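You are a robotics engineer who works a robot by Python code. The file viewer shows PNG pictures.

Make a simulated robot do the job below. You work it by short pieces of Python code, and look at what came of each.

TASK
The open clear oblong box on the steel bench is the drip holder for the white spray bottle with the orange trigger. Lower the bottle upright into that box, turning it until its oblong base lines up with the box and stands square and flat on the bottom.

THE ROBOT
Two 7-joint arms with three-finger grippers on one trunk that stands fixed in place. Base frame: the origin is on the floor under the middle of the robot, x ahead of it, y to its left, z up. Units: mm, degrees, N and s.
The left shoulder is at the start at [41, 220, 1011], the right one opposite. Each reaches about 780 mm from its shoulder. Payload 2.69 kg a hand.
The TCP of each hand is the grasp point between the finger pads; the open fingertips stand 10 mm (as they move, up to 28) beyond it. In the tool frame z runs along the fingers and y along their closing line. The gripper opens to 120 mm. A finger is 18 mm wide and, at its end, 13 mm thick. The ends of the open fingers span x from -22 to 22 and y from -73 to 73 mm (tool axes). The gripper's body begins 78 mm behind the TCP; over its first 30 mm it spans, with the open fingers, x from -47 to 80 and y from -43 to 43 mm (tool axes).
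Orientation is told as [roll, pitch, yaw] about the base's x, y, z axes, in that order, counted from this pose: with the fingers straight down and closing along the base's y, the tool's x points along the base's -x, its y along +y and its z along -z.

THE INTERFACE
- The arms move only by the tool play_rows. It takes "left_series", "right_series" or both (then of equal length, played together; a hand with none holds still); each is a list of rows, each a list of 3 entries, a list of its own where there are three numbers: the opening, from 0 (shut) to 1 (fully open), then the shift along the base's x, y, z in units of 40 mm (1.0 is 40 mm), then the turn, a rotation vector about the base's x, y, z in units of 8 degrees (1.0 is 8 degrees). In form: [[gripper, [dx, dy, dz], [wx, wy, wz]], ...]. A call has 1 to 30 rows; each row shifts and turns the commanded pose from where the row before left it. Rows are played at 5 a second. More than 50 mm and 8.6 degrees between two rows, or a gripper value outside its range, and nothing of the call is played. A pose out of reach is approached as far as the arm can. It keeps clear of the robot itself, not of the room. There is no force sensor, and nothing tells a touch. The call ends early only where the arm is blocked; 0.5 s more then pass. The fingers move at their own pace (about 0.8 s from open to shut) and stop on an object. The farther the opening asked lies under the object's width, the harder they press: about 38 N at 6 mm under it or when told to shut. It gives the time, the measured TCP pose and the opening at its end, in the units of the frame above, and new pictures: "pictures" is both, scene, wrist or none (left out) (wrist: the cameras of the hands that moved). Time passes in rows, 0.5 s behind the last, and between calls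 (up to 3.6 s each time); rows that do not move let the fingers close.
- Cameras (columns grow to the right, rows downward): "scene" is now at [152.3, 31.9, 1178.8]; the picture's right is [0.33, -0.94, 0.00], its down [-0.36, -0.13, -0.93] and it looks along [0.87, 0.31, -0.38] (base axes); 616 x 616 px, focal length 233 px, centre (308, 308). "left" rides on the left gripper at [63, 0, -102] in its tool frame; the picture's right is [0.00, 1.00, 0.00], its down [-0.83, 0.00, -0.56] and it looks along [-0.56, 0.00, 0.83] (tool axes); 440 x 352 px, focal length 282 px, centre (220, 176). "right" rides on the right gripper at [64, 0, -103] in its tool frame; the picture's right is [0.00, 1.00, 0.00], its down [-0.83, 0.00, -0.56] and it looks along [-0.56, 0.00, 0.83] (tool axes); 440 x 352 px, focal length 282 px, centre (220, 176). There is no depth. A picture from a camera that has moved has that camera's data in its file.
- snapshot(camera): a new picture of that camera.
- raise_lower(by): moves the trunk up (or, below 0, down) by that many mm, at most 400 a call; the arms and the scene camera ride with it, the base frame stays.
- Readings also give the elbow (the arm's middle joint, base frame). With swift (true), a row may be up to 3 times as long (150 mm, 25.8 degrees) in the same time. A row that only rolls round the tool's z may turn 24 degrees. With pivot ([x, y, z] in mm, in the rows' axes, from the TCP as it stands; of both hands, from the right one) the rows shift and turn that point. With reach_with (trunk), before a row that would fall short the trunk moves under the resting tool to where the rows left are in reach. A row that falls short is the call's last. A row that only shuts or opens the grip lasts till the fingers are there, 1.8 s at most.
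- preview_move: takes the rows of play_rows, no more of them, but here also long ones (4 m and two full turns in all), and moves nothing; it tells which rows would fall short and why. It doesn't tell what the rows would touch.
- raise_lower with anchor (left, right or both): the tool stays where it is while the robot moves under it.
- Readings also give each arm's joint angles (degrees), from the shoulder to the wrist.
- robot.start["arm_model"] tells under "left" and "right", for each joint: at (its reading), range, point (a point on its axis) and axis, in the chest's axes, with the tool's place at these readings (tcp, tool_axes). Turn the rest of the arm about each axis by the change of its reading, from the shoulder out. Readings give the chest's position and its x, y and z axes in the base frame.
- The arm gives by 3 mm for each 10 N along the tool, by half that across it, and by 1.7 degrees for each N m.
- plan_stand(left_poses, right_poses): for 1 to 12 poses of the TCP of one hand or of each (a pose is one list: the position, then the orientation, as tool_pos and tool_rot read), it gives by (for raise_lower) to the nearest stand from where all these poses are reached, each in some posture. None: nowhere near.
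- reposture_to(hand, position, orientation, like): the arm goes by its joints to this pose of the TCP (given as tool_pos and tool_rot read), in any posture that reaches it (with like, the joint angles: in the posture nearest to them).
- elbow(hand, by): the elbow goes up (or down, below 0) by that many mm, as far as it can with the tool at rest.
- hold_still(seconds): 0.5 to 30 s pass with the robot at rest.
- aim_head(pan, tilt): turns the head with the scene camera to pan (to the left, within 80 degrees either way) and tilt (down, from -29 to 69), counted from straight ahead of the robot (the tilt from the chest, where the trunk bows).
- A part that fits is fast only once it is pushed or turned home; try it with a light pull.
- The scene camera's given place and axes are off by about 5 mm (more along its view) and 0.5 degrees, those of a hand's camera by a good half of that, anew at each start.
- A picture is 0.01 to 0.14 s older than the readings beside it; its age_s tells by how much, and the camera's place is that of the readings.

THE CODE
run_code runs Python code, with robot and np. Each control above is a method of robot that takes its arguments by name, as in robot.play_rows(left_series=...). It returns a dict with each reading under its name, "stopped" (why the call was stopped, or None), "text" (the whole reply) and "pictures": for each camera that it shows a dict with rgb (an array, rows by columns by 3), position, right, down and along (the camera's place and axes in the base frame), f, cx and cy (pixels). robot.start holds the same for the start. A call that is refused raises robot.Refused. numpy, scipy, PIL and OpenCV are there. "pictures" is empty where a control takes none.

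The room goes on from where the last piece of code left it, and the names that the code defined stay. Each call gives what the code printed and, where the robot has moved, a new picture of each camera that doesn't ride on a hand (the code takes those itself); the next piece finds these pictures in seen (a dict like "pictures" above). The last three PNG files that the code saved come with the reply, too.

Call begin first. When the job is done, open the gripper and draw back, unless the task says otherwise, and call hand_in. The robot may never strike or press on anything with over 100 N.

Request:
begin()

```text
The code runs in /workdir/runs/start0.
time_s: 0.0
left_tool_pos: [343.7, 341.3, 1140.5]
left_tool_rot: [0.0, 0.0, 0.0]
left_grip_width: 120.1
left_joint angles: [169.6, -20.3, -75.3, 75.2, 38.8, -110.4, -57.2]
left_elbow: [197.6, 146.1, 1247.1]
right_tool_pos: [281.4, 2.3, 1160.7]
right_tool_rot: [0.0, 0.1, 0.1]
right_grip_width: 119.9
right_joint angles: [169.6, 6.3, 88.3, 69.1, -35.0, -111.9, 73.3]
right_elbow: [193.1, -226.2, 1259.2]
trunk travel left (down, up): [-378.0, 60.0]
chest position: [22.9, -0.2, 1019.0]
chest axes: [[0.9301, 0.0, -0.3673], [0.0, 1.0, 0.0], [0.3673, 0.0, 0.9301]]
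head pan, tilt: [19.4, 22.2]
at 0 s; pictures: scene
```

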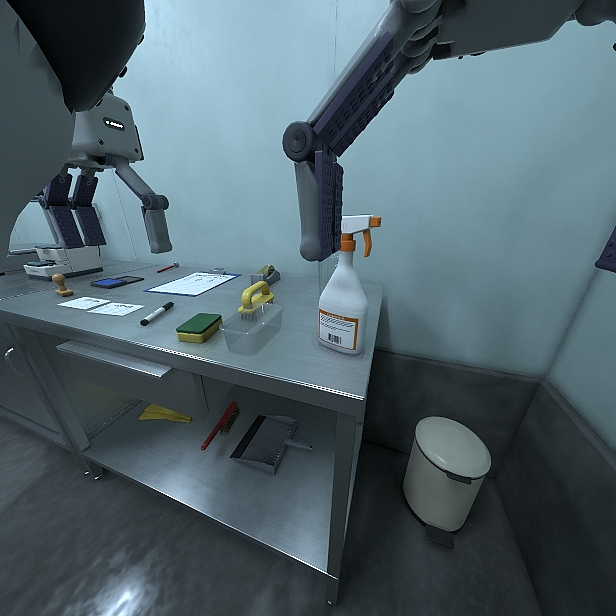

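```python
from PIL import Image
import numpy as np, cv2
print(robot.start.keys())
print(robot.start['arm_model'])
def save(p,name,scale=1,crop=None):
    im=Image.fromarray(p['rgb'].astype(np.uint8))
    if crop: im=im.crop(crop)
    if scale!=1: im=im.resize((int(im.width*scale),int(im.height*scale)),Image.LANCZOS)
    im.save(name)
def info(p):
    return {k:(np.round(v,3).tolist() if not np.isscalar(v) else v) for k,v in p.items() if k!='rgb'}
s0=robot.snapshot(camera='scene')['pictures']['scene']
print(info(s0))
save(s0,'s.png',4,(190,190,410,410))
l=robot.snapshot(camera='left')['pictures']['left'];save(l,'l.png',2)
r=robot.snapshot(camera='right')['pictures']['right'];save(r,'r.png',2)
print(info(l),info(r))
```

```text
dict_keys(['stopped', 'text', 'time_s', 'left_tool_pos', 'left_tool_rot', 'left_grip_width', 'left_joint angles', 'left_elbow', 'right_tool_pos', 'right_tool_rot', 'right_grip_width', 'right_joint angles', 'right_elbow', 'trunk travel left (down, up)', 'chest position', 'chest axes', 'head pan, tilt', 'pictures', 'arm_model'])
{'left': {'at': [169.6, -20.34, -75.26, 75.16, 38.79, -110.44, -57.18], 'range': [[-66.0, 170.0], [-23.0, 147.0], [-147.0, 147.0], [2.0, 144.0], [-164.0, 164.0], [-115.0, 115.0], [-172.0, 172.0]], 'point': [[20.0, 154.2, 0.0], [20.0, 220.2, 0.0], [34.8, 189.9, 80.6], [78.1, 144.7, 276.6], [110.1, 196.3, 343.8], [173.0, 340.3, 437.3], [193.2, 340.3, 386.1]], 'axis': [[0.0, -1.0, 0.0], [-0.9836, 0.0, 0.1806], [-0.1693, 0.3476, -0.9222], [-0.9352, 0.2386, 0.2616], [-0.344, -0.7875, -0.5114], [0.7816, -0.542, 0.3088], [-0.3675, 0.0, 0.93]], 'slides': [False, False, False, False, False, False, False], 'tcp': [253.9, 340.3, 232.3], 'tool_axes': [[-0.93, 0.0, -0.3675], [0.0, 1.0, 0.0], [0.3675, 0.0, -0.93]]}, 'right': {'at': [169.6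, 6.33, 88.27, 69.07, -34.98, -111.95, 73.3], 'range': [[-66.0, 170.0], [-23.0, 147.0], [-147.0, 147.0], [2.0, 144.0], [-164.0, 164.0], [-115.0, 115.0], [-172.0, 172.0]], 'point': [[20.0, -154.2, 0.0], [20.0, -220.2, 0.0], [35.7, -229.9, 85.4], [73.7, -224.2, 287.6], [87.4, -160.7, 350.7], [107.6, 1.7, 432.1], [127.8, 1.7, 381.0]], 'axis': [[0.0, -1.0, 0.0], [0.9836, 0.0, -0.1806], [0.1795, -0.1103, 0.9776], [-0.9825, 0.0301, 0.1838], [0.1105, 0.8885, 0.4454], [0.8909, -0.2872, 0.3519], [0.3673, -0.0001, -0.9301]], 'slides': [False, False, False, False, False, False, False], 'tcp': [188.6, 1.6, 227.1], 'tool_axes': [[-0.9301, -0.0001, -0.3673], [-0.0001, 1.0, -0.0001], [0.3673, -0.0001, -0.9301]]}}
{'position': [152.3, 31.9, 1178.8], 'right': [0.332, -0.943, 0.0], 'down': [-0.357, -0.126, -0.926], 'along': [0.873, 0.307, -0.378], 'f': 233.4, 'cx': 308.0, 'cy': 308.0, 'age_s': 0.034}
{'position': [281.9, 340.1, 1244.3], 'right': [0.004, 1.0, 0.0], 'down': [0.831, -0.003, 0.556], 'along': [0.556, -0.002, -0.831], 'f': 281.5, 'cx': 220.0, 'cy': 176.0, 'age_s': 0.038} {'position': [217.7, 0.8, 1263.7], 'right': [-0.004, 1.0, -0.0], 'down': [0.831, 0.003, 0.556], 'along': [0.556, 0.002, -0.831], 'f': 281.5, 'cx': 220.0, 'cy': 176.0, 'age_s': 0.026}
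at 0 s; pictures: s.png, l.png, r.png
```

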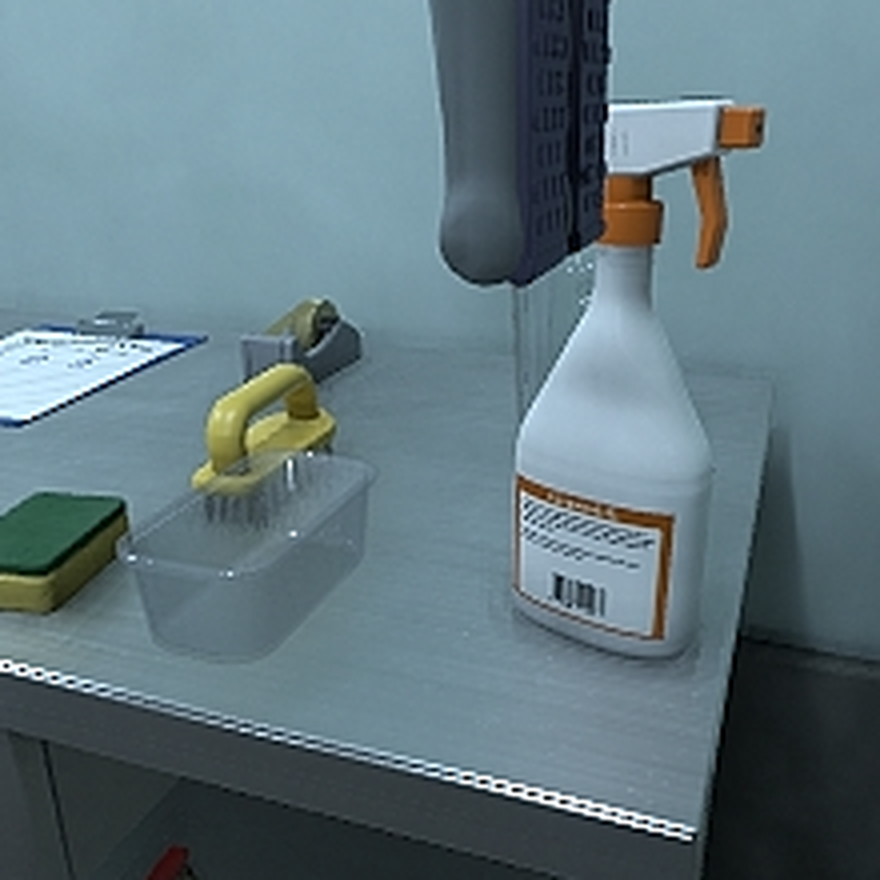

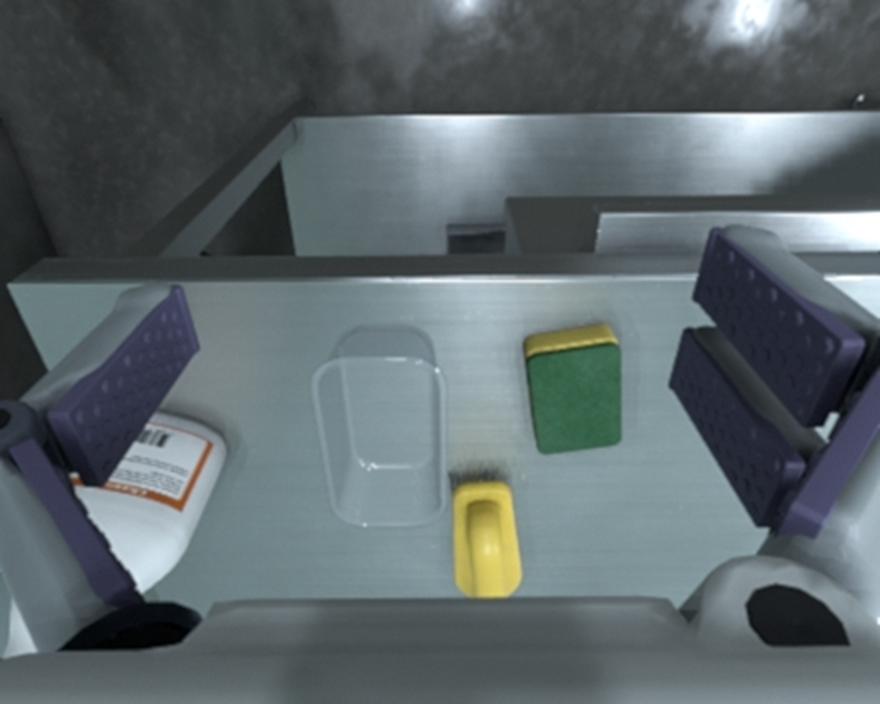

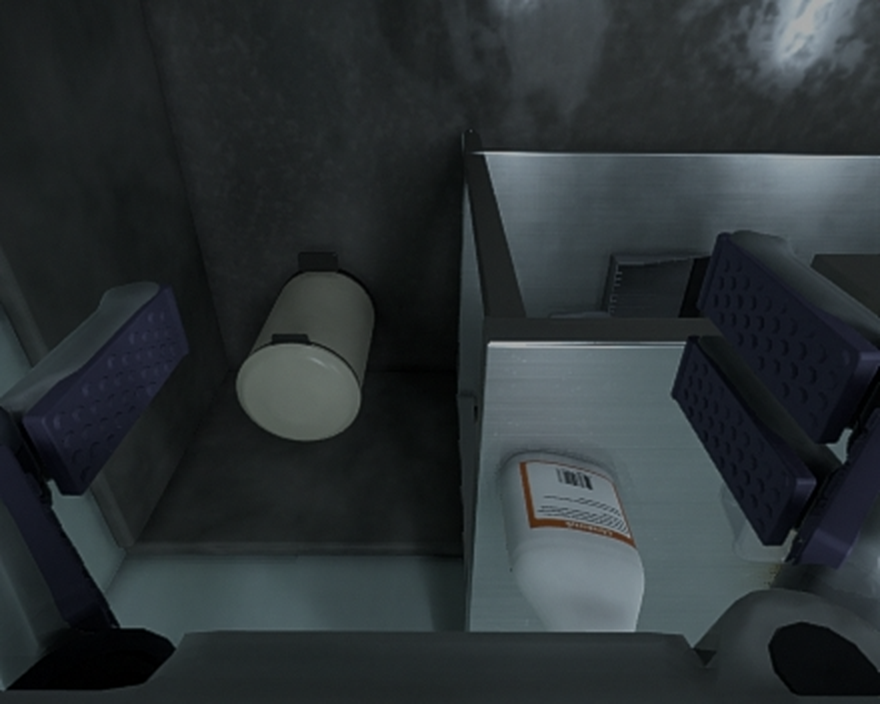

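```python
from scipy.spatial.transform import Rotation as R
def ray(p,u,v):
    d=np.array(p['along'])+np.array(p['right'])*(u-p['cx'])/p['f']+np.array(p['down'])*(v-p['cy'])/p['f']
    return np.array(p['position'],float),d/np.linalg.norm(d)
def tri(*obs):
    A=np.zeros((3,3));b=np.zeros(3);rs=[]
    for p,u,v in obs:
        o,d=ray(p,u,v);M=np.eye(3)-np.outer(d,d);A+=M;b+=M@o;rs.append((o,M))
    x=np.linalg.solve(A,b)
    return np.round(x,1),[round(float(np.linalg.norm(M@(x-o))),1) for o,M in rs]
def onz(p,u,v,z):
    o,d=ray(p,u,v);return np.round(o+d*(z-o[2])/d[2],1)
def proj(p,X):
    d=np.array(X,float)-np.array(p['position']);a=d@np.array(p['along'])
    return np.stack([p['cx']+p['f']*(d@np.array(p['right']))/a,p['cy']+p['f']*(d@np.array(p['down']))/a],-1)
print(tri((s0,190+695/4,190+835/4),(l,5,142.5),(r,244,171.5)))
print('barcode',tri((s0,190+578/4,190+596/4),(l,76,219),(r,287,239)))
print('sponge',tri((s0,190+48/4,190+575/4),(l,526/2,358/2)))
for z in (840,860,880):
    print(z,onz(l,5,142.5,z),onz(r,244,171.5,z),onz(s0,190+695/4,190+835/4,z))
save(s0,'s.png',2)
```

```text
(array([458.1,  42.3, 896.8]), [4.1, 1.3, 4.2])
barcode (array([572.9, 119.7, 928.7]), [5.6, 3.1, 4.6])
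sponge (array([494.6, 395.8, 936.4]), [1.8, 1.8])
840 [486.4  -4.5 840. ] [491.4  44.9 840. ] [525.9  47.1 840. ]
860 [476.3  12.6 860. ] [478.5  42.9 860. ] [503.9  46.2 860. ]
880 [466.2  29.6 880. ] [465.6  40.8 880. ] [481.8  45.3 880. ]
at 0 s; pictures: s.png
```

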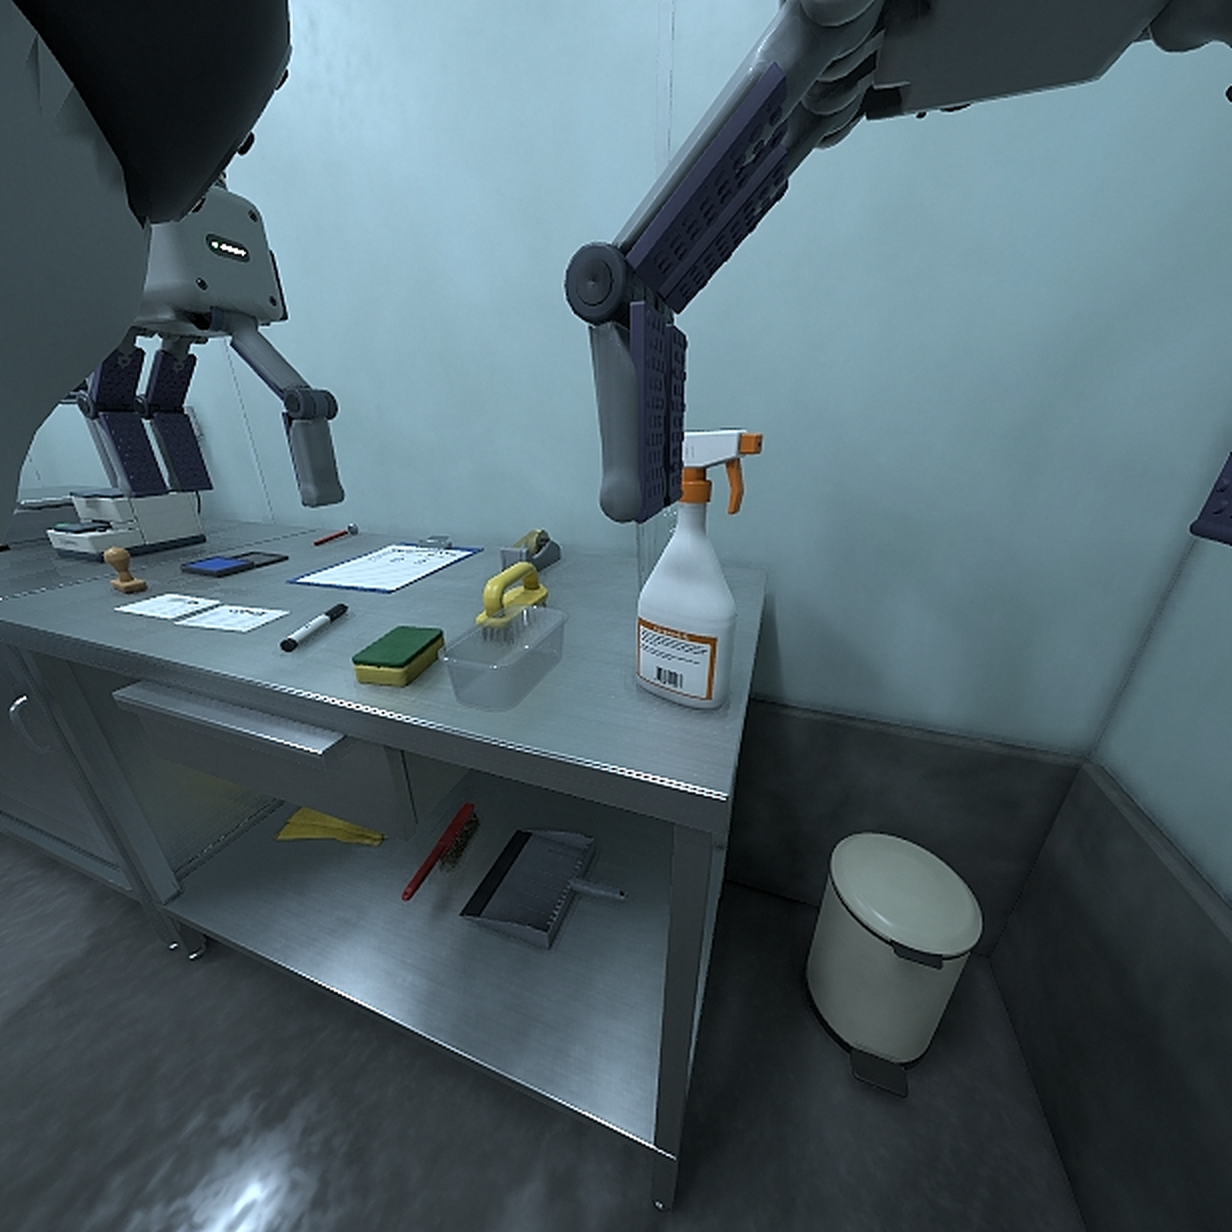

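```python
Z=900
print('box bottom',[onz(l,u/2,v/2,Z) for u,v in [(340,328),(432,328),(432,466),(358,466)]])
print('box rim',tri((l,343/2,359/2),(s0,190+228/4,190+574/4)),tri((l,420/2,360/2),(s0,190+135/4,190+555/4)))
print('box rim',[onz(l,u/2,v/2,950) for u,v in [(312,380),(445,380),(445,505),(332,508),(380,357),(385,527)]])
print('bottle base',[onz(r,u/2,v/2,Z) for u,v in [(505,462),(530,452),(570,453),(605,465)]])
print('label',tri((r,521/2,461/2),(s0,190+668/4,190+641/4)),tri((r,527/2,527/2),(s0,190+675/4,190+515/4),(l,180/2,510/2)),tri((r,634/2,549/2),(s0,190+517/4,190+474/4)))
def onx(p,u,v,x):
    o,d=ray(p,u,v);return np.round(o+d*(x-o[0])/d[0],1)
for u,v in [(625,100),(625,175),(625,203),(625,245),(625,305),(625,450),(765,125),(708,268)]:
    print(onx(s0,190+u/4,190+v/4,600))
R0=np.diag([-1.,1,-1])
def rot(rpy): return R.from_euler('xyz',rpy,degrees=True).as_matrix()@R0
def rpy(M): return R.from_matrix(M@R0.T).as_euler('xyz',degrees=True)
def tool(yaw,down,cam_up=True):
    # fingers toward heading yaw, 'down' degrees below horizontal; closing line horizontal
    y=np.radians(yaw);d=np.radians(down)
    z=np.array([np.cos(y)*np.cos(d),np.sin(y)*np.cos(d),-np.sin(d)])
    yy=np.array([-np.sin(y),np.cos(y),0])*(-1 if cam_up else 1)
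    return np.column_stack([np.cross(yy,z),yy,z])
print(tool(0,0),tool(0,90,False))
```

```text
box bottom [array([491.1, 268. , 900. ]), array([491.4, 333.7, 900. ]), array([628.6, 332.2, 900. ]), array([628.4, 269.2, 900. ])]
box rim (array([483.1, 276.7, 960.5]), [6.1, 6.1]) (array([479. , 325.2, 965.7]), [4.8, 4.8])
box rim [array([500.2, 256.2, 950. ]), array([500.5, 342.7, 950. ]), array([620. , 342.8, 950. ]), array([623.1, 255.7, 950. ]), array([482.3, 301.5, 950. ]), array([645.5, 295.3, 950. ])]
bottle base [array([579.3,  60.4, 900. ]), array([567. ,  81.6, 900. ]), array([568. , 117.1, 900. ]), array([582.6, 150.5, 900. ])]
label (array([543.4,  69. , 935.4]), [1.5, 1.5]) (array([680.3,  94. , 911.9]), [18.2, 26.0, 14.6]) (array([572.3, 151.2, 997.9]), [4.5, 4.5])
[ 600.   116.7 1174.9]
[ 600.   114.7 1142.8]
[ 600.   113.9 1130.4]
[ 600.   112.7 1111.3]
[ 600.   110.9 1082.8]
[ 600.   106.3 1008.4]
[ 600.    55.2 1165.1]
[ 600.    73.5 1102.8]
[[ 0.  0.  1.]
 [ 0. -1.  0.]
 [ 1. -0. -0.]] [[-1.000000e+00 -0.000000e+00  6.123234e-17]
 [ 0.000000e+00  1.000000e+00  0.000000e+00]
 [-6.123234e-17  0.000000e+00 -1.000000e+00]]
at 0 s; pictures: none, as the robot has not moved
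```

```python
state=dict(robot.start)
grip={'left':1.0,'right':1.0}
def upd(res):
    global state
    for k,v in res.items():
        if k not in('pictures',): state[k]=v
    return res
def cur(h): return np.array(state[h+'_tool_pos'],float),rot(state[h+'_tool_rot'])
def rows_to(p0,M0,p1,M1,g,step=30,astep=6,n=None):
    dp=np.array(p1,float)-p0;w=R.from_matrix(M1@M0.T).as_rotvec(degrees=True)
    if n is None: n=max(1,int(np.ceil(max(np.linalg.norm(dp)/step,np.linalg.norm(w)/astep))))
    return [[g,(dp/n/40).tolist(),(w/n/8).tolist()] for _ in range(n)]
def show(h):
    print(h,state[h+'_tool_pos'],state[h+'_tool_rot'],'w',state[h+'_grip_width'],'q',state[h+'_joint angles'],'el',state[h+'_elbow'],'stopped:',state['stopped'])
def move(h,p=None,M=None,g=None,step=30,astep=6,pictures='none',**kw):
    p0,M0=cur(h)
    if g is not None: grip[h]=g
    rows=rows_to(p0,M0,p0 if p is None else p,M0 if M is None else M,grip[h],step,astep)
    for i in range(0,len(rows),30):
        res=upd(robot.play_rows(**{h+'_series':rows[i:i+30]},pictures=pictures,**kw))
        if res['stopped']: break
    show(h);return res
def snap(c): return robot.snapshot(camera=c)['pictures'][c]
move('right',[300,-180,1140])
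move('left',[450,300,1070])
l1=snap('left');save(l1,'l.png',2.5)
upd(robot.aim_head(pan=20,tilt=12))
s1=snap('scene');save(s1,'s.png',4,(190,150,430,390));print(info(s1),state['chest position'])
```

```text
right [296.5, -161.1, 1139.4] [0.4, -0.1, 0.1] w 119.9 q [169.5, 35.2, 84.1, 89.9, -39.9, -115.3, 64.1] el [179.0, -364.1, 1224.7] stopped: None
left [448.4, 299.1, 1071.9] [0.0, 0.2, 0.1] w 120.1 q [156.8, -20.5, -68.9, 65.5, 50.3, -105.0, -42.3] el [245.9, 145.2, 1204.2] stopped: None
{'position': [152.6, 33.0, 1196.2], 'right': [0.342, -0.94, 0.0], 'down': [-0.196, -0.071, -0.978], 'along': [0.919, 0.334, -0.208], 'f': 233.4, 'cx': 308.0, 'cy': 308.0, 'age_s': 0.048} [22.9, -0.2, 1019.1]
at 5 s; pictures: scene, l.png, s.png
```

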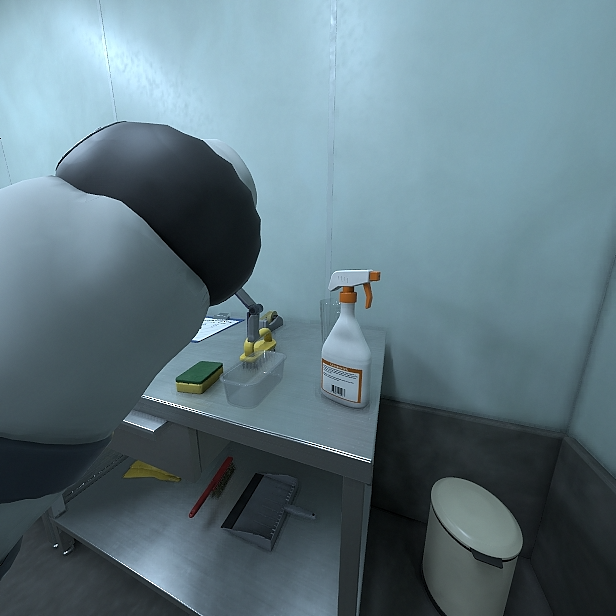

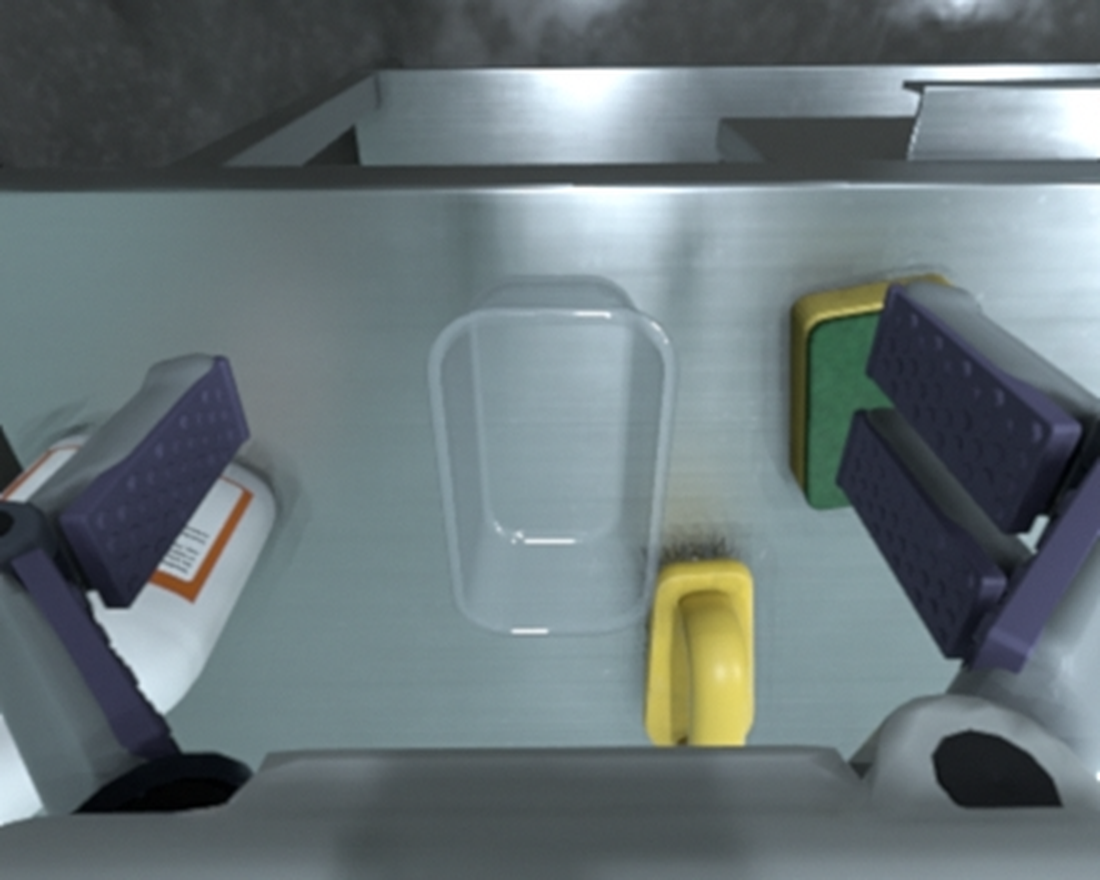

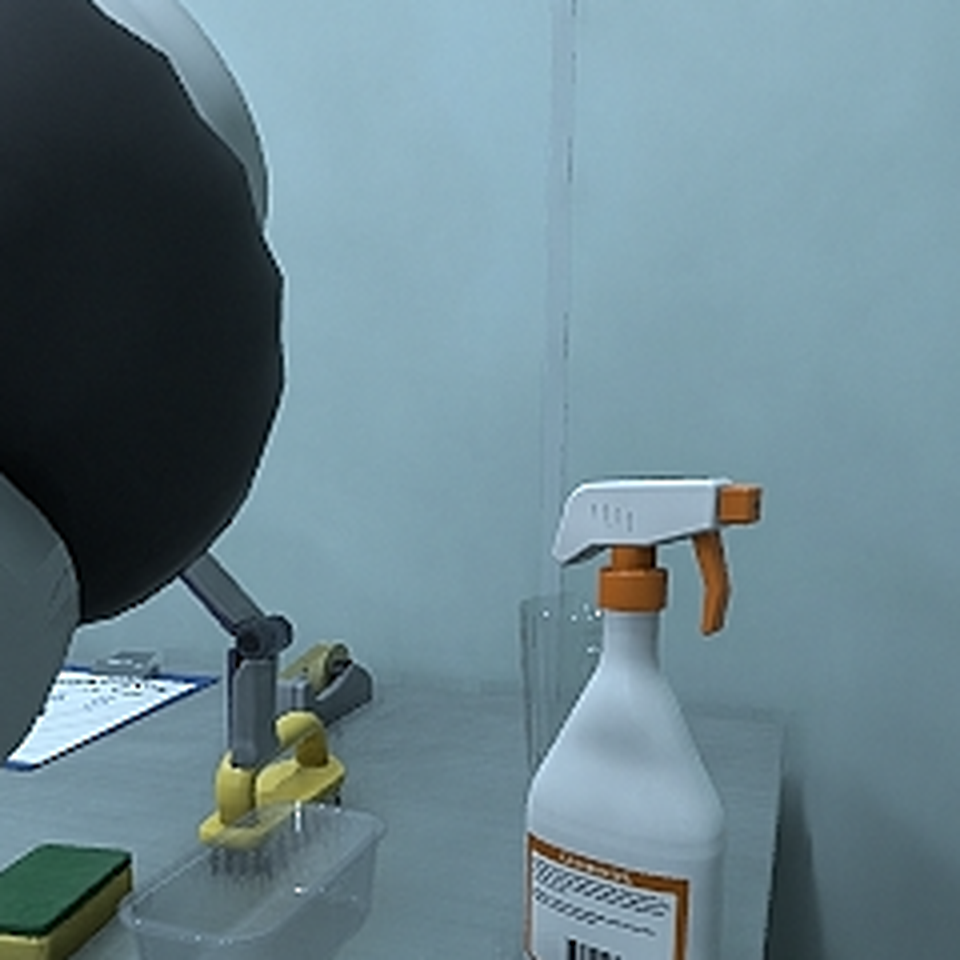

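```python
def prev(h,p,M,p0=None,M0=None):
    a,b=cur(h)
    r_=robot.preview_move(**{h+'_series':rows_to(a,b,p,M,grip[h],45,8)})
    print(r_['text'])
prev('left',[480,270,1110],tool(-45,55,False))
```

```text
every row is in reach
at 5 s; pictures: scene
```

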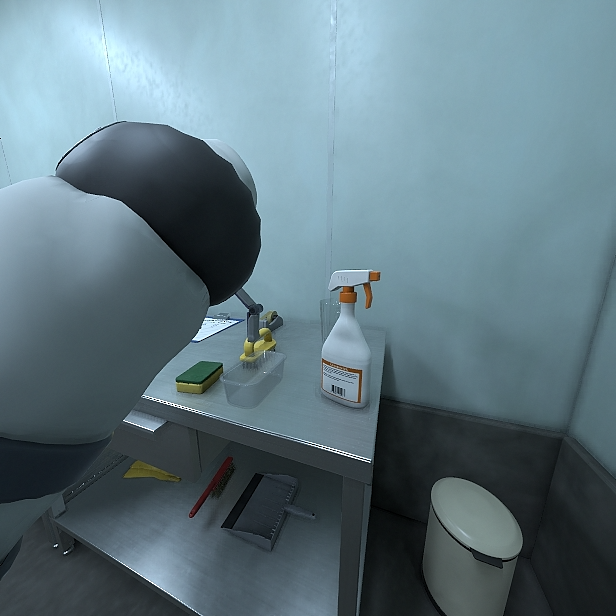

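```python
move('left',[480,270,1110],tool(-45,55,False))
l2=snap('left')
def saver(p,name,scale=2.5):
    im=Image.fromarray(p['rgb'].astype(np.uint8));im=im.resize((int(im.width*scale),int(im.height*scale)),Image.LANCZOS);im.save(name)
save(l2,'l.png',2.5);print(info(l2))
```

```text
left [480.8, 270.1, 1107.9] [0.0, -34.8, -44.8] w 120.1 q [169.5, -15.1, -58.4, 78.8, 69.6, -95.9, -91.1] el [204.5, 165.9, 1244.3] stopped: None
{'position': [403.4, 348.5, 1156.6], 'right': [0.71, 0.704, 0.0], 'down': [0.257, -0.259, 0.931], 'along': [0.655, -0.661, -0.365], 'f': 281.5, 'cx': 220.0, 'cy': 176.0, 'age_s': 0.041}
at 7 s; pictures: scene, l.png
```

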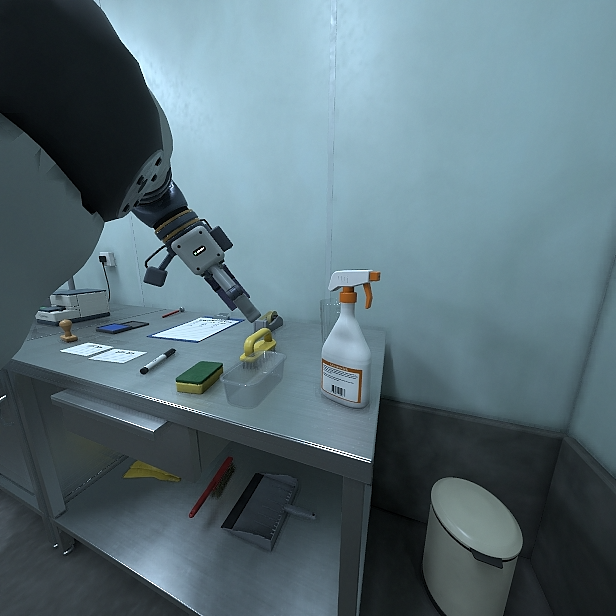

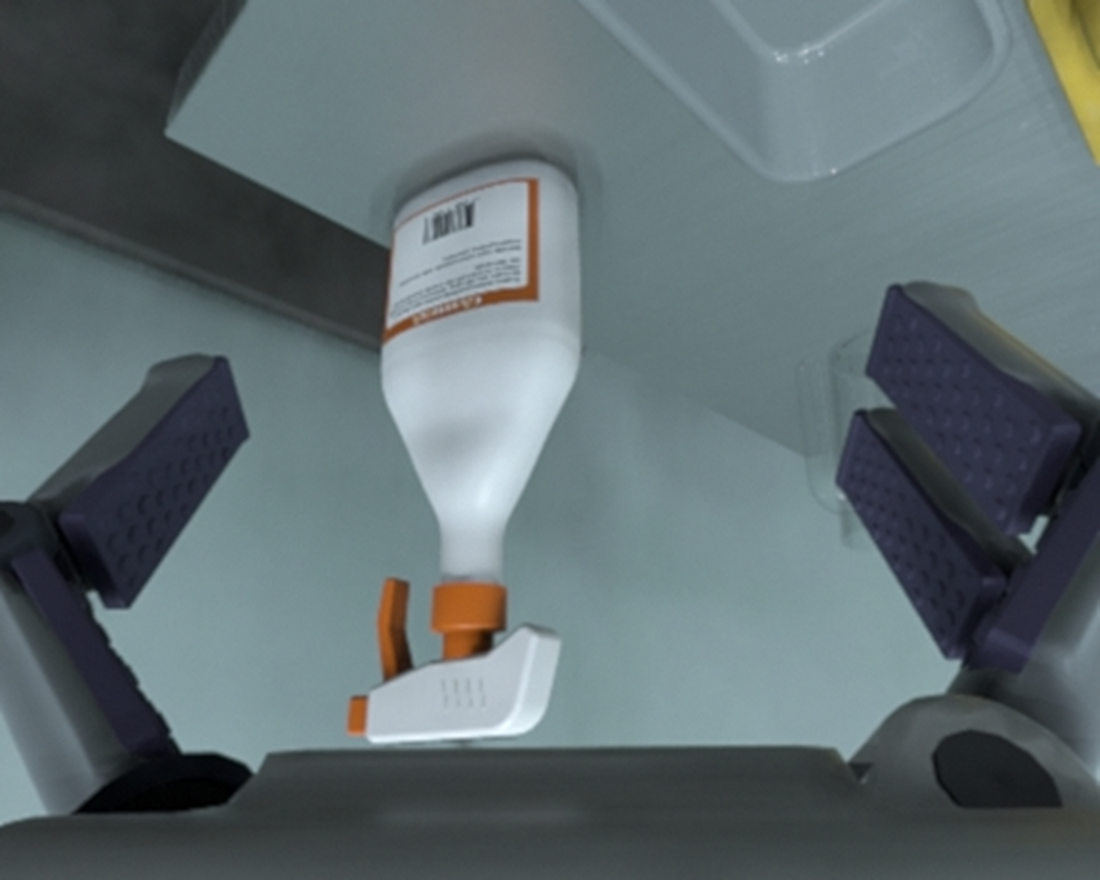

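```python
S1=lambda u,v:(s1,190+u/4,150+v/4)
L2=lambda u,v:(l2,u/2.5,v/2.5)
print('collar',tri(S1(633,590),L2(470,607)))
print('nozzle',tri(S1(742,505),L2(357,715)))
print('trigger tip',tri(S1(713,634),L2(396,579)))
print('head tail',tri(S1(560,561),L2(541,628)))
print('label top +y',tri(S1(529,833),L2(539,300),(r,634/2,549/2)))
print('label top -y',tri(S1(690,880),L2(383,345),(r,527/2,527/2)))
print('label bot +y',tri(L2(539,178),(l1,253/2.5,492/2.5),(l,212/2,444/2)))
print('label top +y',tri(L2(539,300),(l1,194/2.5,601/2.5),(l,181/2,510/2)))
print('barcode',tri(L2(450,221),(s0,190+578/4,190+596/4),(r,287,239)))
print('jug',tri(S1(522,603),L2(845,545)), onz(*L2(860,335),900))
save(s1,'s.png',6,(300,255,400,420))
save(l2,'l.png',5,(125,50,250,305))
```

```text
collar (array([ 591.8,  111.3, 1118.5]), [4.6, 4.6])
nozzle (array([ 572.2,   61.7, 1161.1]), [4.9, 4.9])
trigger tip (array([ 579.7,   72.1, 1102.8]), [4.1, 4.1])
head tail (array([ 597.2,  148.7, 1129.9]), [4.7, 4.7])
label top +y (array([586.8, 156.6, 988.8]), [5.5, 2.0, 4.8])
label top -y (array([561.8,  71.5, 988.3]), [6.0, 2.9, 4.7])
label bot +y (array([574.6, 168.1, 931.7]), [1.8, 1.0, 1.1])
label top +y (array([572.7, 170.4, 996.8]), [2.0, 1.0, 1.6])
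barcode (array([564.8, 117. , 935.6]), [1.4, 4.4, 4.2])
jug (array([ 739.7,  211.2, 1082.7]), [2.8, 2.8]) [877.  189.4 900. ]
at 7 s; pictures: s.png, l.png
```

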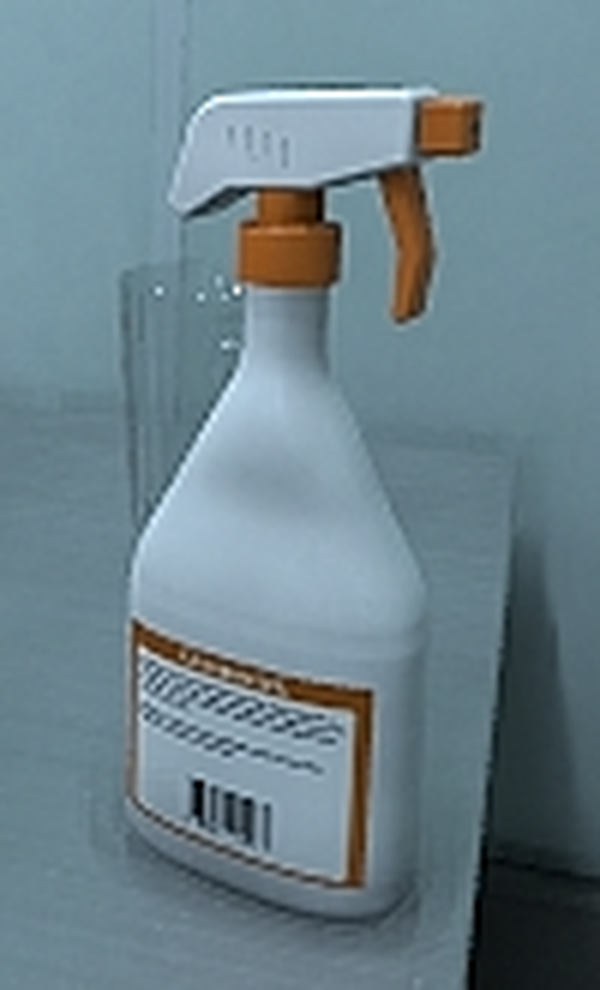

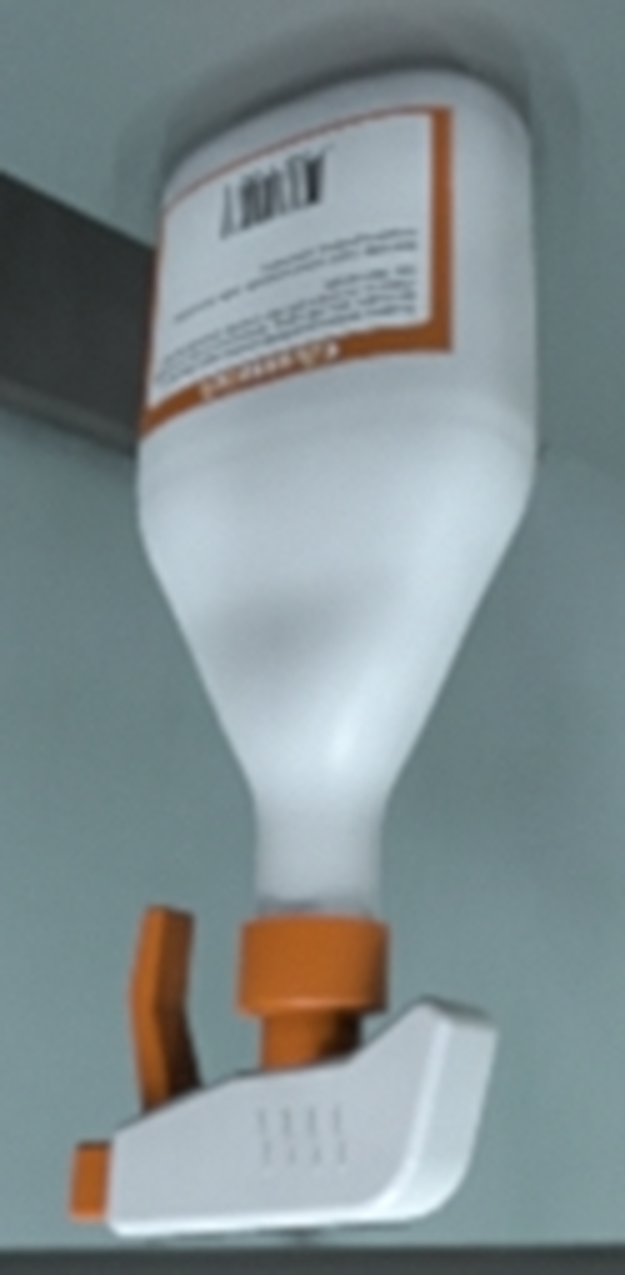

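```python
def pose(p,M): return [*map(float,p),*map(float,rpy(M))]
B=np.array([592,111,1000.]);X=np.array([560,300,1000.])
for dn in (0,15,30):
  for cu in (True,False):
    a=robot.plan_stand(right_poses=[pose(B,tool(74,dn,cu)),pose(X,tool(0,dn,cu)),pose(X+[0,0,70],tool(0,dn,cu))])
    b=robot.plan_stand(left_poses=[pose(B,tool(-106,dn,cu)),pose(X,tool(0,dn,cu)),pose(B+[0,0,70],tool(-106,dn,cu))])
    print(dn,cu,'R:',a['text'],'| L:',b['text'])
```

```text
code8:6: UserWarning: Gimbal lock detected. Setting third angle to zero since it is not possible to uniquely determine all angles.
  a=robot.plan_stand(right_poses=[pose(B,tool(74,dn,cu)),pose(X,tool(0,dn,cu)),pose(X+[0,0,70],tool(0,dn,cu))])
code8:7: UserWarning: Gimbal lock detected. Setting third angle to zero since it is not possible to uniquely determine all angles.
  b=robot.plan_stand(left_poses=[pose(B,tool(-106,dn,cu)),pose(X,tool(0,dn,cu)),pose(B+[0,0,70],tool(-106,dn,cu))])
0 True R: by: None | L: by: None
0 False R: by: None | L: by: None
15 True R: by: None | L: by: None
15 False R: by: None | L: by: None
30 True R: by: None | L: by: None
30 False R: by: None | L: by: None
at 7 s; pictures: scene
```

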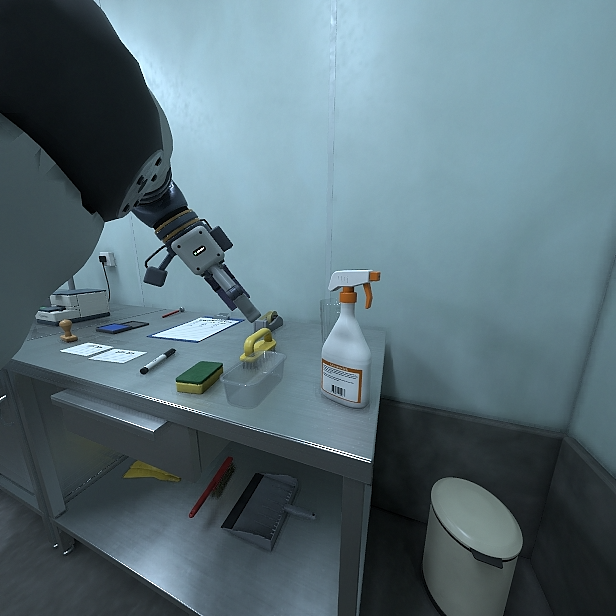

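```python
import warnings;warnings.filterwarnings('ignore')
from scipy.optimize import least_squares
AM=robot.start['arm_model']
def fk(h,q,pts=False):
    m=AM[h];Rm=np.eye(3);t=np.zeros(3);P=[]
    for i in range(7):
        a=np.array(m['axis'][i]);a=a/np.linalg.norm(a);p=np.array(m['point'][i])
        P.append(Rm@p+t)
        Ri=R.from_rotvec(a*np.radians(q[i]-m['at'][i])).as_matrix()
        t=t+Rm@(p-Ri@p);Rm=Rm@Ri
    C=np.array(state['chest axes']).T;c=np.array(state['chest position'])
    T=np.array(m['tool_axes']).T
    pos=C@(Rm@np.array(m['tcp'])+t)+c;M=C@Rm@T
    if pts: return pos,M,[C@x+c for x in P]
    return pos,M
for h in('left','right'):
    p,M,P=fk(h,state[h+'_joint angles'],True);print(h,p.round(1),rpy(M).round(1),P[3].round(0),state[h+'_tool_pos'],state[h+'_elbow'])
def ik(h,p,M,q0,w=0.02):
    rg=np.array(AM[h]['range'])
    q0=np.clip(q0,rg[:,0]+1,rg[:,1]-1)
    def f(q):
        a,b=fk(h,q)
        return np.r_[a-p,3*R.from_matrix(b@M.T).as_rotvec(degrees=True),w*(q-q0)]
    s=least_squares(f,q0,bounds=(rg[:,0],rg[:,1]))
    return s.x,np.linalg.norm(s.fun[:6])
def iks(h,p,M,n=25):
    rg=np.array(AM[h]['range']);out=[];rs=np.random.RandomState(0)
    for i in range(n):
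        q,e=ik(h,np.array(p,float),M,rg[:,0]+(rg[:,1]-rg[:,0])*(0.15+0.7*rs.rand(7)),0.005)
        if e<1.5:
            P=fk(h,q,True)[2]
            out.append((min((q-rg[:,0]).min(),(rg[:,1]-q).min()),q,P[3],P[5]))
    out.sort(key=lambda x:-x[0])
    for m,q,e,w in out[:6]: print(round(m),q.round(0),'el',e.round(0),'wr',w.round(0))
    return out
for cu in(True,False):
    print('cam up',cu)
    print('R pick');iks('right',[590,106,992],tool(74,15,cu))
    print('R put');iks('right',[575,120,992],tool(5,15,cu))
    print('L pick');iks('left',[575,120,992],tool(5,15,cu))
    print('L put');iks('left',[555,300,992],tool(0,15,cu))
upd(robot.aim_head(pan=-50,tilt=15))
```

```text
left [ 481.1  269.5 1109.4] [ -0.1 -34.9 -44.9] [ 206.  167. 1248.] [480.8, 270.1, 1107.9] [204.5, 165.9, 1244.3]
right [ 297.8 -162.4 1140.1] [ 0.4 -0.   0. ] [ 179. -366. 1225.] [296.5, -161.1, 1139.4] [180.1, -364.6, 1223.3]
cam up True
R pick
39 [121.  16.  80.  63. -14. -30. 112.] el [ 326. -274. 1056.] wr [ 531.  -99. 1049.]
38 [124.  15.  75.  63.  -6. -30. 107.] el [ 324. -272. 1065.] wr [ 531.  -99. 1049.]
38 [107.  15. 106.  63. 126.  38. -47.] el [ 329. -271.  999.] wr [ 531.  -99. 1049.]
36 [130.  13.  63.  63.  16. -30.  93.] el [ 320. -263. 1089.] wr [ 531.  -99. 1049.]
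36 [130.  13.  61.  63.  19. -30.  91.] el [ 320. -261. 1093.] wr [ 531.  -99. 1049.]
36 [131.  13.  61.  63.  20. -30.  91.] el [ 320. -260. 1094.] wr [ 531.  -99. 1049.]
R put
16 [130.  -7.  76.  83.  34.  77. 100.] el [ 314. -160. 1098.] wr [ 363.  101. 1049.]
16 [130.  -7.  76.  83.  34.  77. 100.] el [ 314. -160. 1099.] wr [ 363.  101. 1049.]
15 [101.  -8. 108.  83.   4.  88.  70.] el [ 324. -154.  971.] wr [ 363.  101. 1049.]
13 [139. -10.  66.  83.  42.  71. 108.] el [ 297. -147. 1134.] wr [ 363.  101. 1049.]
13 [ 96. -10. 115.  83.  -2.  88.  64.] el [ 317. -145.  948.] wr [ 363.  101. 1049.]
11 [144. -12.  60.  83.  47.  67. 113.] el [ 284. -135. 1152.] wr [ 363.  101. 1049.]
L pick
28 [122.  35.  86. 116.  23.  86.  91.] el [ 293.  363. 1055.] wr [ 363.  101. 1049.]
28 [135.  32.  71. 116.  28.  80. 102.] el [ 284.  353. 1107.] wr [ 363.  101. 1049.]
28 [133.  33.  73. 116.  28.  81. 100.] el [ 285.  355. 1099.] wr [ 363.  101. 1049.]
26 [144.  29.  60. 116.  32.  76. 110.] el [ 274.  338. 1144.] wr [ 363.  101. 1049.]
23 [ 99.  32. 112. 116.  12.  92.  72.] el [299. 351. 967.] wr [ 363.  101. 1049.]
22 [ 92.  29. 121. 116.   8.  93.  64.] el [298. 338. 935.] wr [ 363.  101. 1049.]
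L put
20 [113.  73.  96. 124.  28.  55.  71.] el [ 153.  490. 1018.] wr [ 342.  300. 1049.]
20 [118.  73.  91. 124.  28.  54.  73.] el [ 152.  491. 1025.] wr [ 342.  300. 1049.]
20 [120.  73.  88. 124.  27.  54.  74.] el [ 151.  490. 1028.] wr [ 342.  300. 1049.]
20 [122.  73.  86. 124.  27.  54.  74.] el [ 151.  490. 1030.] wr [ 342.  300. 1049.]
20 [117.  73.  91. 124.  28.  54.  73.] el [ 152.  490. 1024.] wr [ 342.  300. 1049.]
20 [134.  72.  72. 124.  26.  52.  79.] el [ 149.  489. 1048.] wr [ 342.  300. 1049.]
cam up False
R pick
39 [114.  16.  94.  64. -37. -33. -55.] el [ 328. -276. 1026.] wr [ 531.  -99. 1049.]
39 [118.  16.  85.  64. -24. -31. -63.] el [ 327. -276. 1044.] wr [ 531.  -99. 1049.]
39 [119.  16.  84.  64. -22. -31. -64.] el [ 327. -275. 1046.] wr [ 531.  -99. 1049.]
39 [112.  16.  97.  64. -43. -35. -52.] el [ 329. -275. 1018.] wr [ 531.  -99. 1049.]
39 [109.  16. 103.  64. -51. -37. -49.] el [ 329. -273. 1005.] wr [ 531.  -99. 1049.]
38 [107.  15. 107.  64. -55. -38. -47.] el [ 329. -271.  998.] wr [ 531.  -99. 1049.]
R put
17 [ 109.   -6.  100.   83.   12.   87. -102.] el [ 328. -163. 1003.] wr [ 363.  102. 1049.]
16 [133.  -7.  74.  83.  36.  76. -78.] el [ 310. -157. 1108.] wr [ 363.  102. 1049.]
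15 [135.  -8.  71.  83.  39.  74. -75.] el [ 306. -153. 1118.] wr [ 363.  102. 1049.]
15 [135.  -8.  71.  83.  39.  74. -75.] el [ 305. -153. 1119.] wr [ 363.  102. 1049.]
13 [ 139.  -10.   66.   83. -138.  -71.  108.] el [ 297. -146. 1134.] wr [ 363.  102. 1049.]
12 [142. -11.  63.  83.  45.  69. -69.] el [ 290. -141. 1144.] wr [ 363.  102. 1049.]
L pick
28 [139.  31.  66. 116.  30.  78. -74.] el [ 280.  348. 1124.] wr [ 363.  101. 1049.]
28 [141.  30.  63. 116.  31.  77. -72.] el [ 277.  344. 1132.] wr [ 363.  101. 1049.]
27 [143.  29.  61. 116.  31.  76. -71.] el [ 275.  341. 1140.] wr [ 363.  101. 1049.]
25 [ 107.   34.  103.  116.   16.   90. -101.] el [298. 359. 997.] wr [ 363.  101. 1049.]
24 [146.  28.  58. 116.  32.  75. -68.] el [ 272.  335. 1150.] wr [ 363.  101. 1049.]
24 [ 104.   33.  106.  116.   15.   91. -104.] el [299. 356. 986.] wr [ 363.  101. 1049.]
L put
20 [ 112.   73.   97.  124.   28.   55. -109.] el [ 153.  490. 1017.] wr [ 342.  300. 1049.]
20 [ 125.   73.   82.  124.   27.   53. -105.] el [ 151.  490. 1035.] wr [ 342.  300. 1049.]
20 [ 129.   73.   78.  124.   27.   53. -103.] el [ 150.  490. 1041.] wr [ 342.  300. 1049.]
20 [ 127.   73.   80.  124.   27.   53. -104.] el [ 150.  490. 1038.] wr [ 342.  300. 1049.]
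20 [ 136.   72.   70.  124.   26.   52. -101.] el [ 149.  489. 1050.] wr [ 342.  300. 1049.]
20 [  93.   71.  119.  124.   29.   58. -116.] el [157. 487. 988.] wr [ 342.  300. 1049.]
at 9 s; pictures: scene
```

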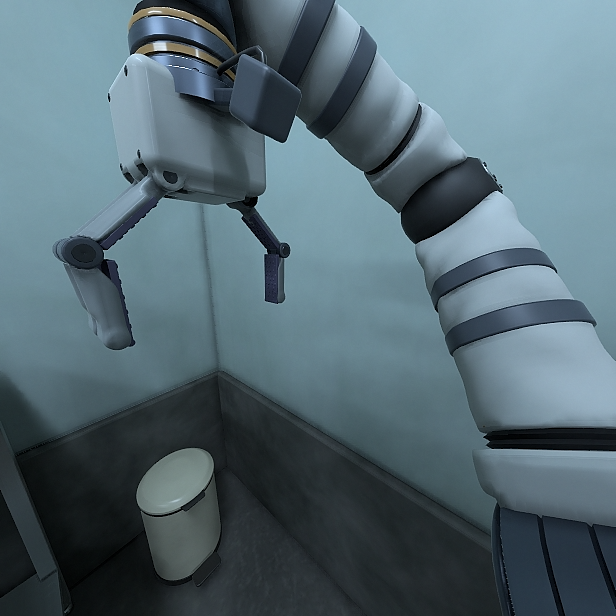

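```python
sw=seen['scene']
print('floor corner',onz(sw,225,468,0),onz(sw,400,612,0))
def path_rows(h,wps,step=35,astep=7):
    p0,M0=cur(h);rows=[]
    for p,M in wps:
        p=np.array(p,float);rows+=rows_to(p0,M0,p,M,grip[h],step,astep);p0,M0=p,M
    return rows
def simq(h,wps):
    q=np.array(state[h+'_joint angles']);p0,M0=cur(h)
    for p,M in wps:
        p=np.array(p,float);w=R.from_matrix(M@M0.T).as_rotvec()
        for t in np.linspace(0,1,9)[1:]:
            q,e=ik(h,p0+(p-p0)*t,R.from_rotvec(w*t).as_matrix()@M0,q,0.05)
        print(q.round(0),round(e,1),'el',fk(h,q,True)[2][3].round(0));p0,M0=p,M
wps=[([420,-150,1090],tool(120,60,True)),([530,-100,1070],tool(74,15,True))]
simq('right',wps)
rows=path_rows('right',wps);print(len(rows))
print(robot.preview_move(right_series=rows)['text'])
upd(robot.aim_head(pan=5,tilt=15))
```

```text
floor corner [1134.2 -563.2    0. ] [ 204.8 -653.6    0. ]
[ 154.   30.   68.   61.  -28. -106.   99.] 0.0 el [ 244. -345. 1182.]
[138.  50.  72.  84. -10. -45. 112.] 0.0 el [ 232. -426. 1098.]
20
every row is in reach
at 10 s; pictures: scene
```

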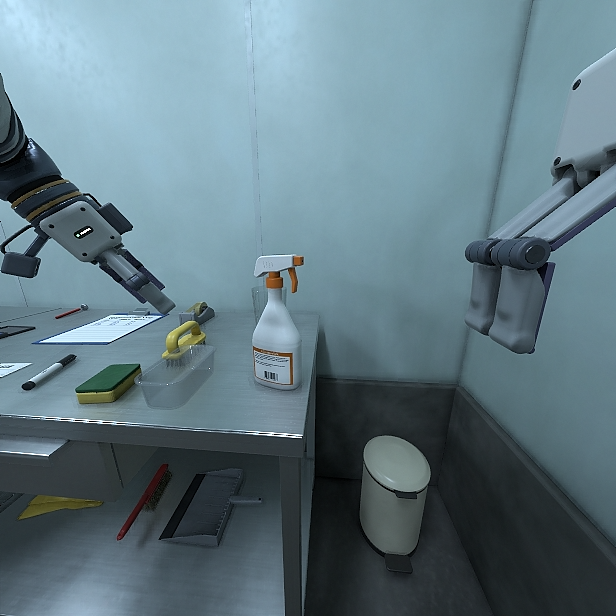

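```python
s2=seen['scene']
def overlay(p,pts,name,scale=3,crop=None,lines=(),col=(255,0,0)):
    from PIL import ImageDraw
    im=Image.fromarray(p['rgb'].astype(np.uint8));ox,oy=(crop[0],crop[1]) if crop else (0,0)
    if crop: im=im.crop(crop)
    im=im.resize((int(im.width*scale),int(im.height*scale)),Image.LANCZOS);d=ImageDraw.Draw(im)
    for X in pts:
        u,v=(proj(p,X)-[ox,oy])*scale;d.ellipse([u-2,v-2,u+2,v+2],outline=col)
    for Ln in lines:
        uv=(proj(p,np.array(Ln))-[ox,oy])*scale;d.line([tuple(x) for x in uv],fill=col,width=1)
    im.save(name)
p,M=cur('left')
pts=[p+M@np.array([x,0,z]) for x in(-80,-40,0,40,80,120) for z in(0,-40,-80,-120,-160,-200)]
overlay(s2,pts,'o.png',4,(0,100,220,340))
res=upd(robot.play_rows(right_series=rows,pictures='none'));show('right')
r1=snap('right');save(r1,'r.png',2.5)
```

```text
right [531.6, -100.0, 1072.6] [-0.7, 74.8, -107.0] w 119.9 q [140.8, 49.1, 69.6, 83.6, -7.8, -45.9, 111.8] el [229.6, -421.7, 1099.6] stopped: None
at 15 s; pictures: scene, o.png, r.png
```

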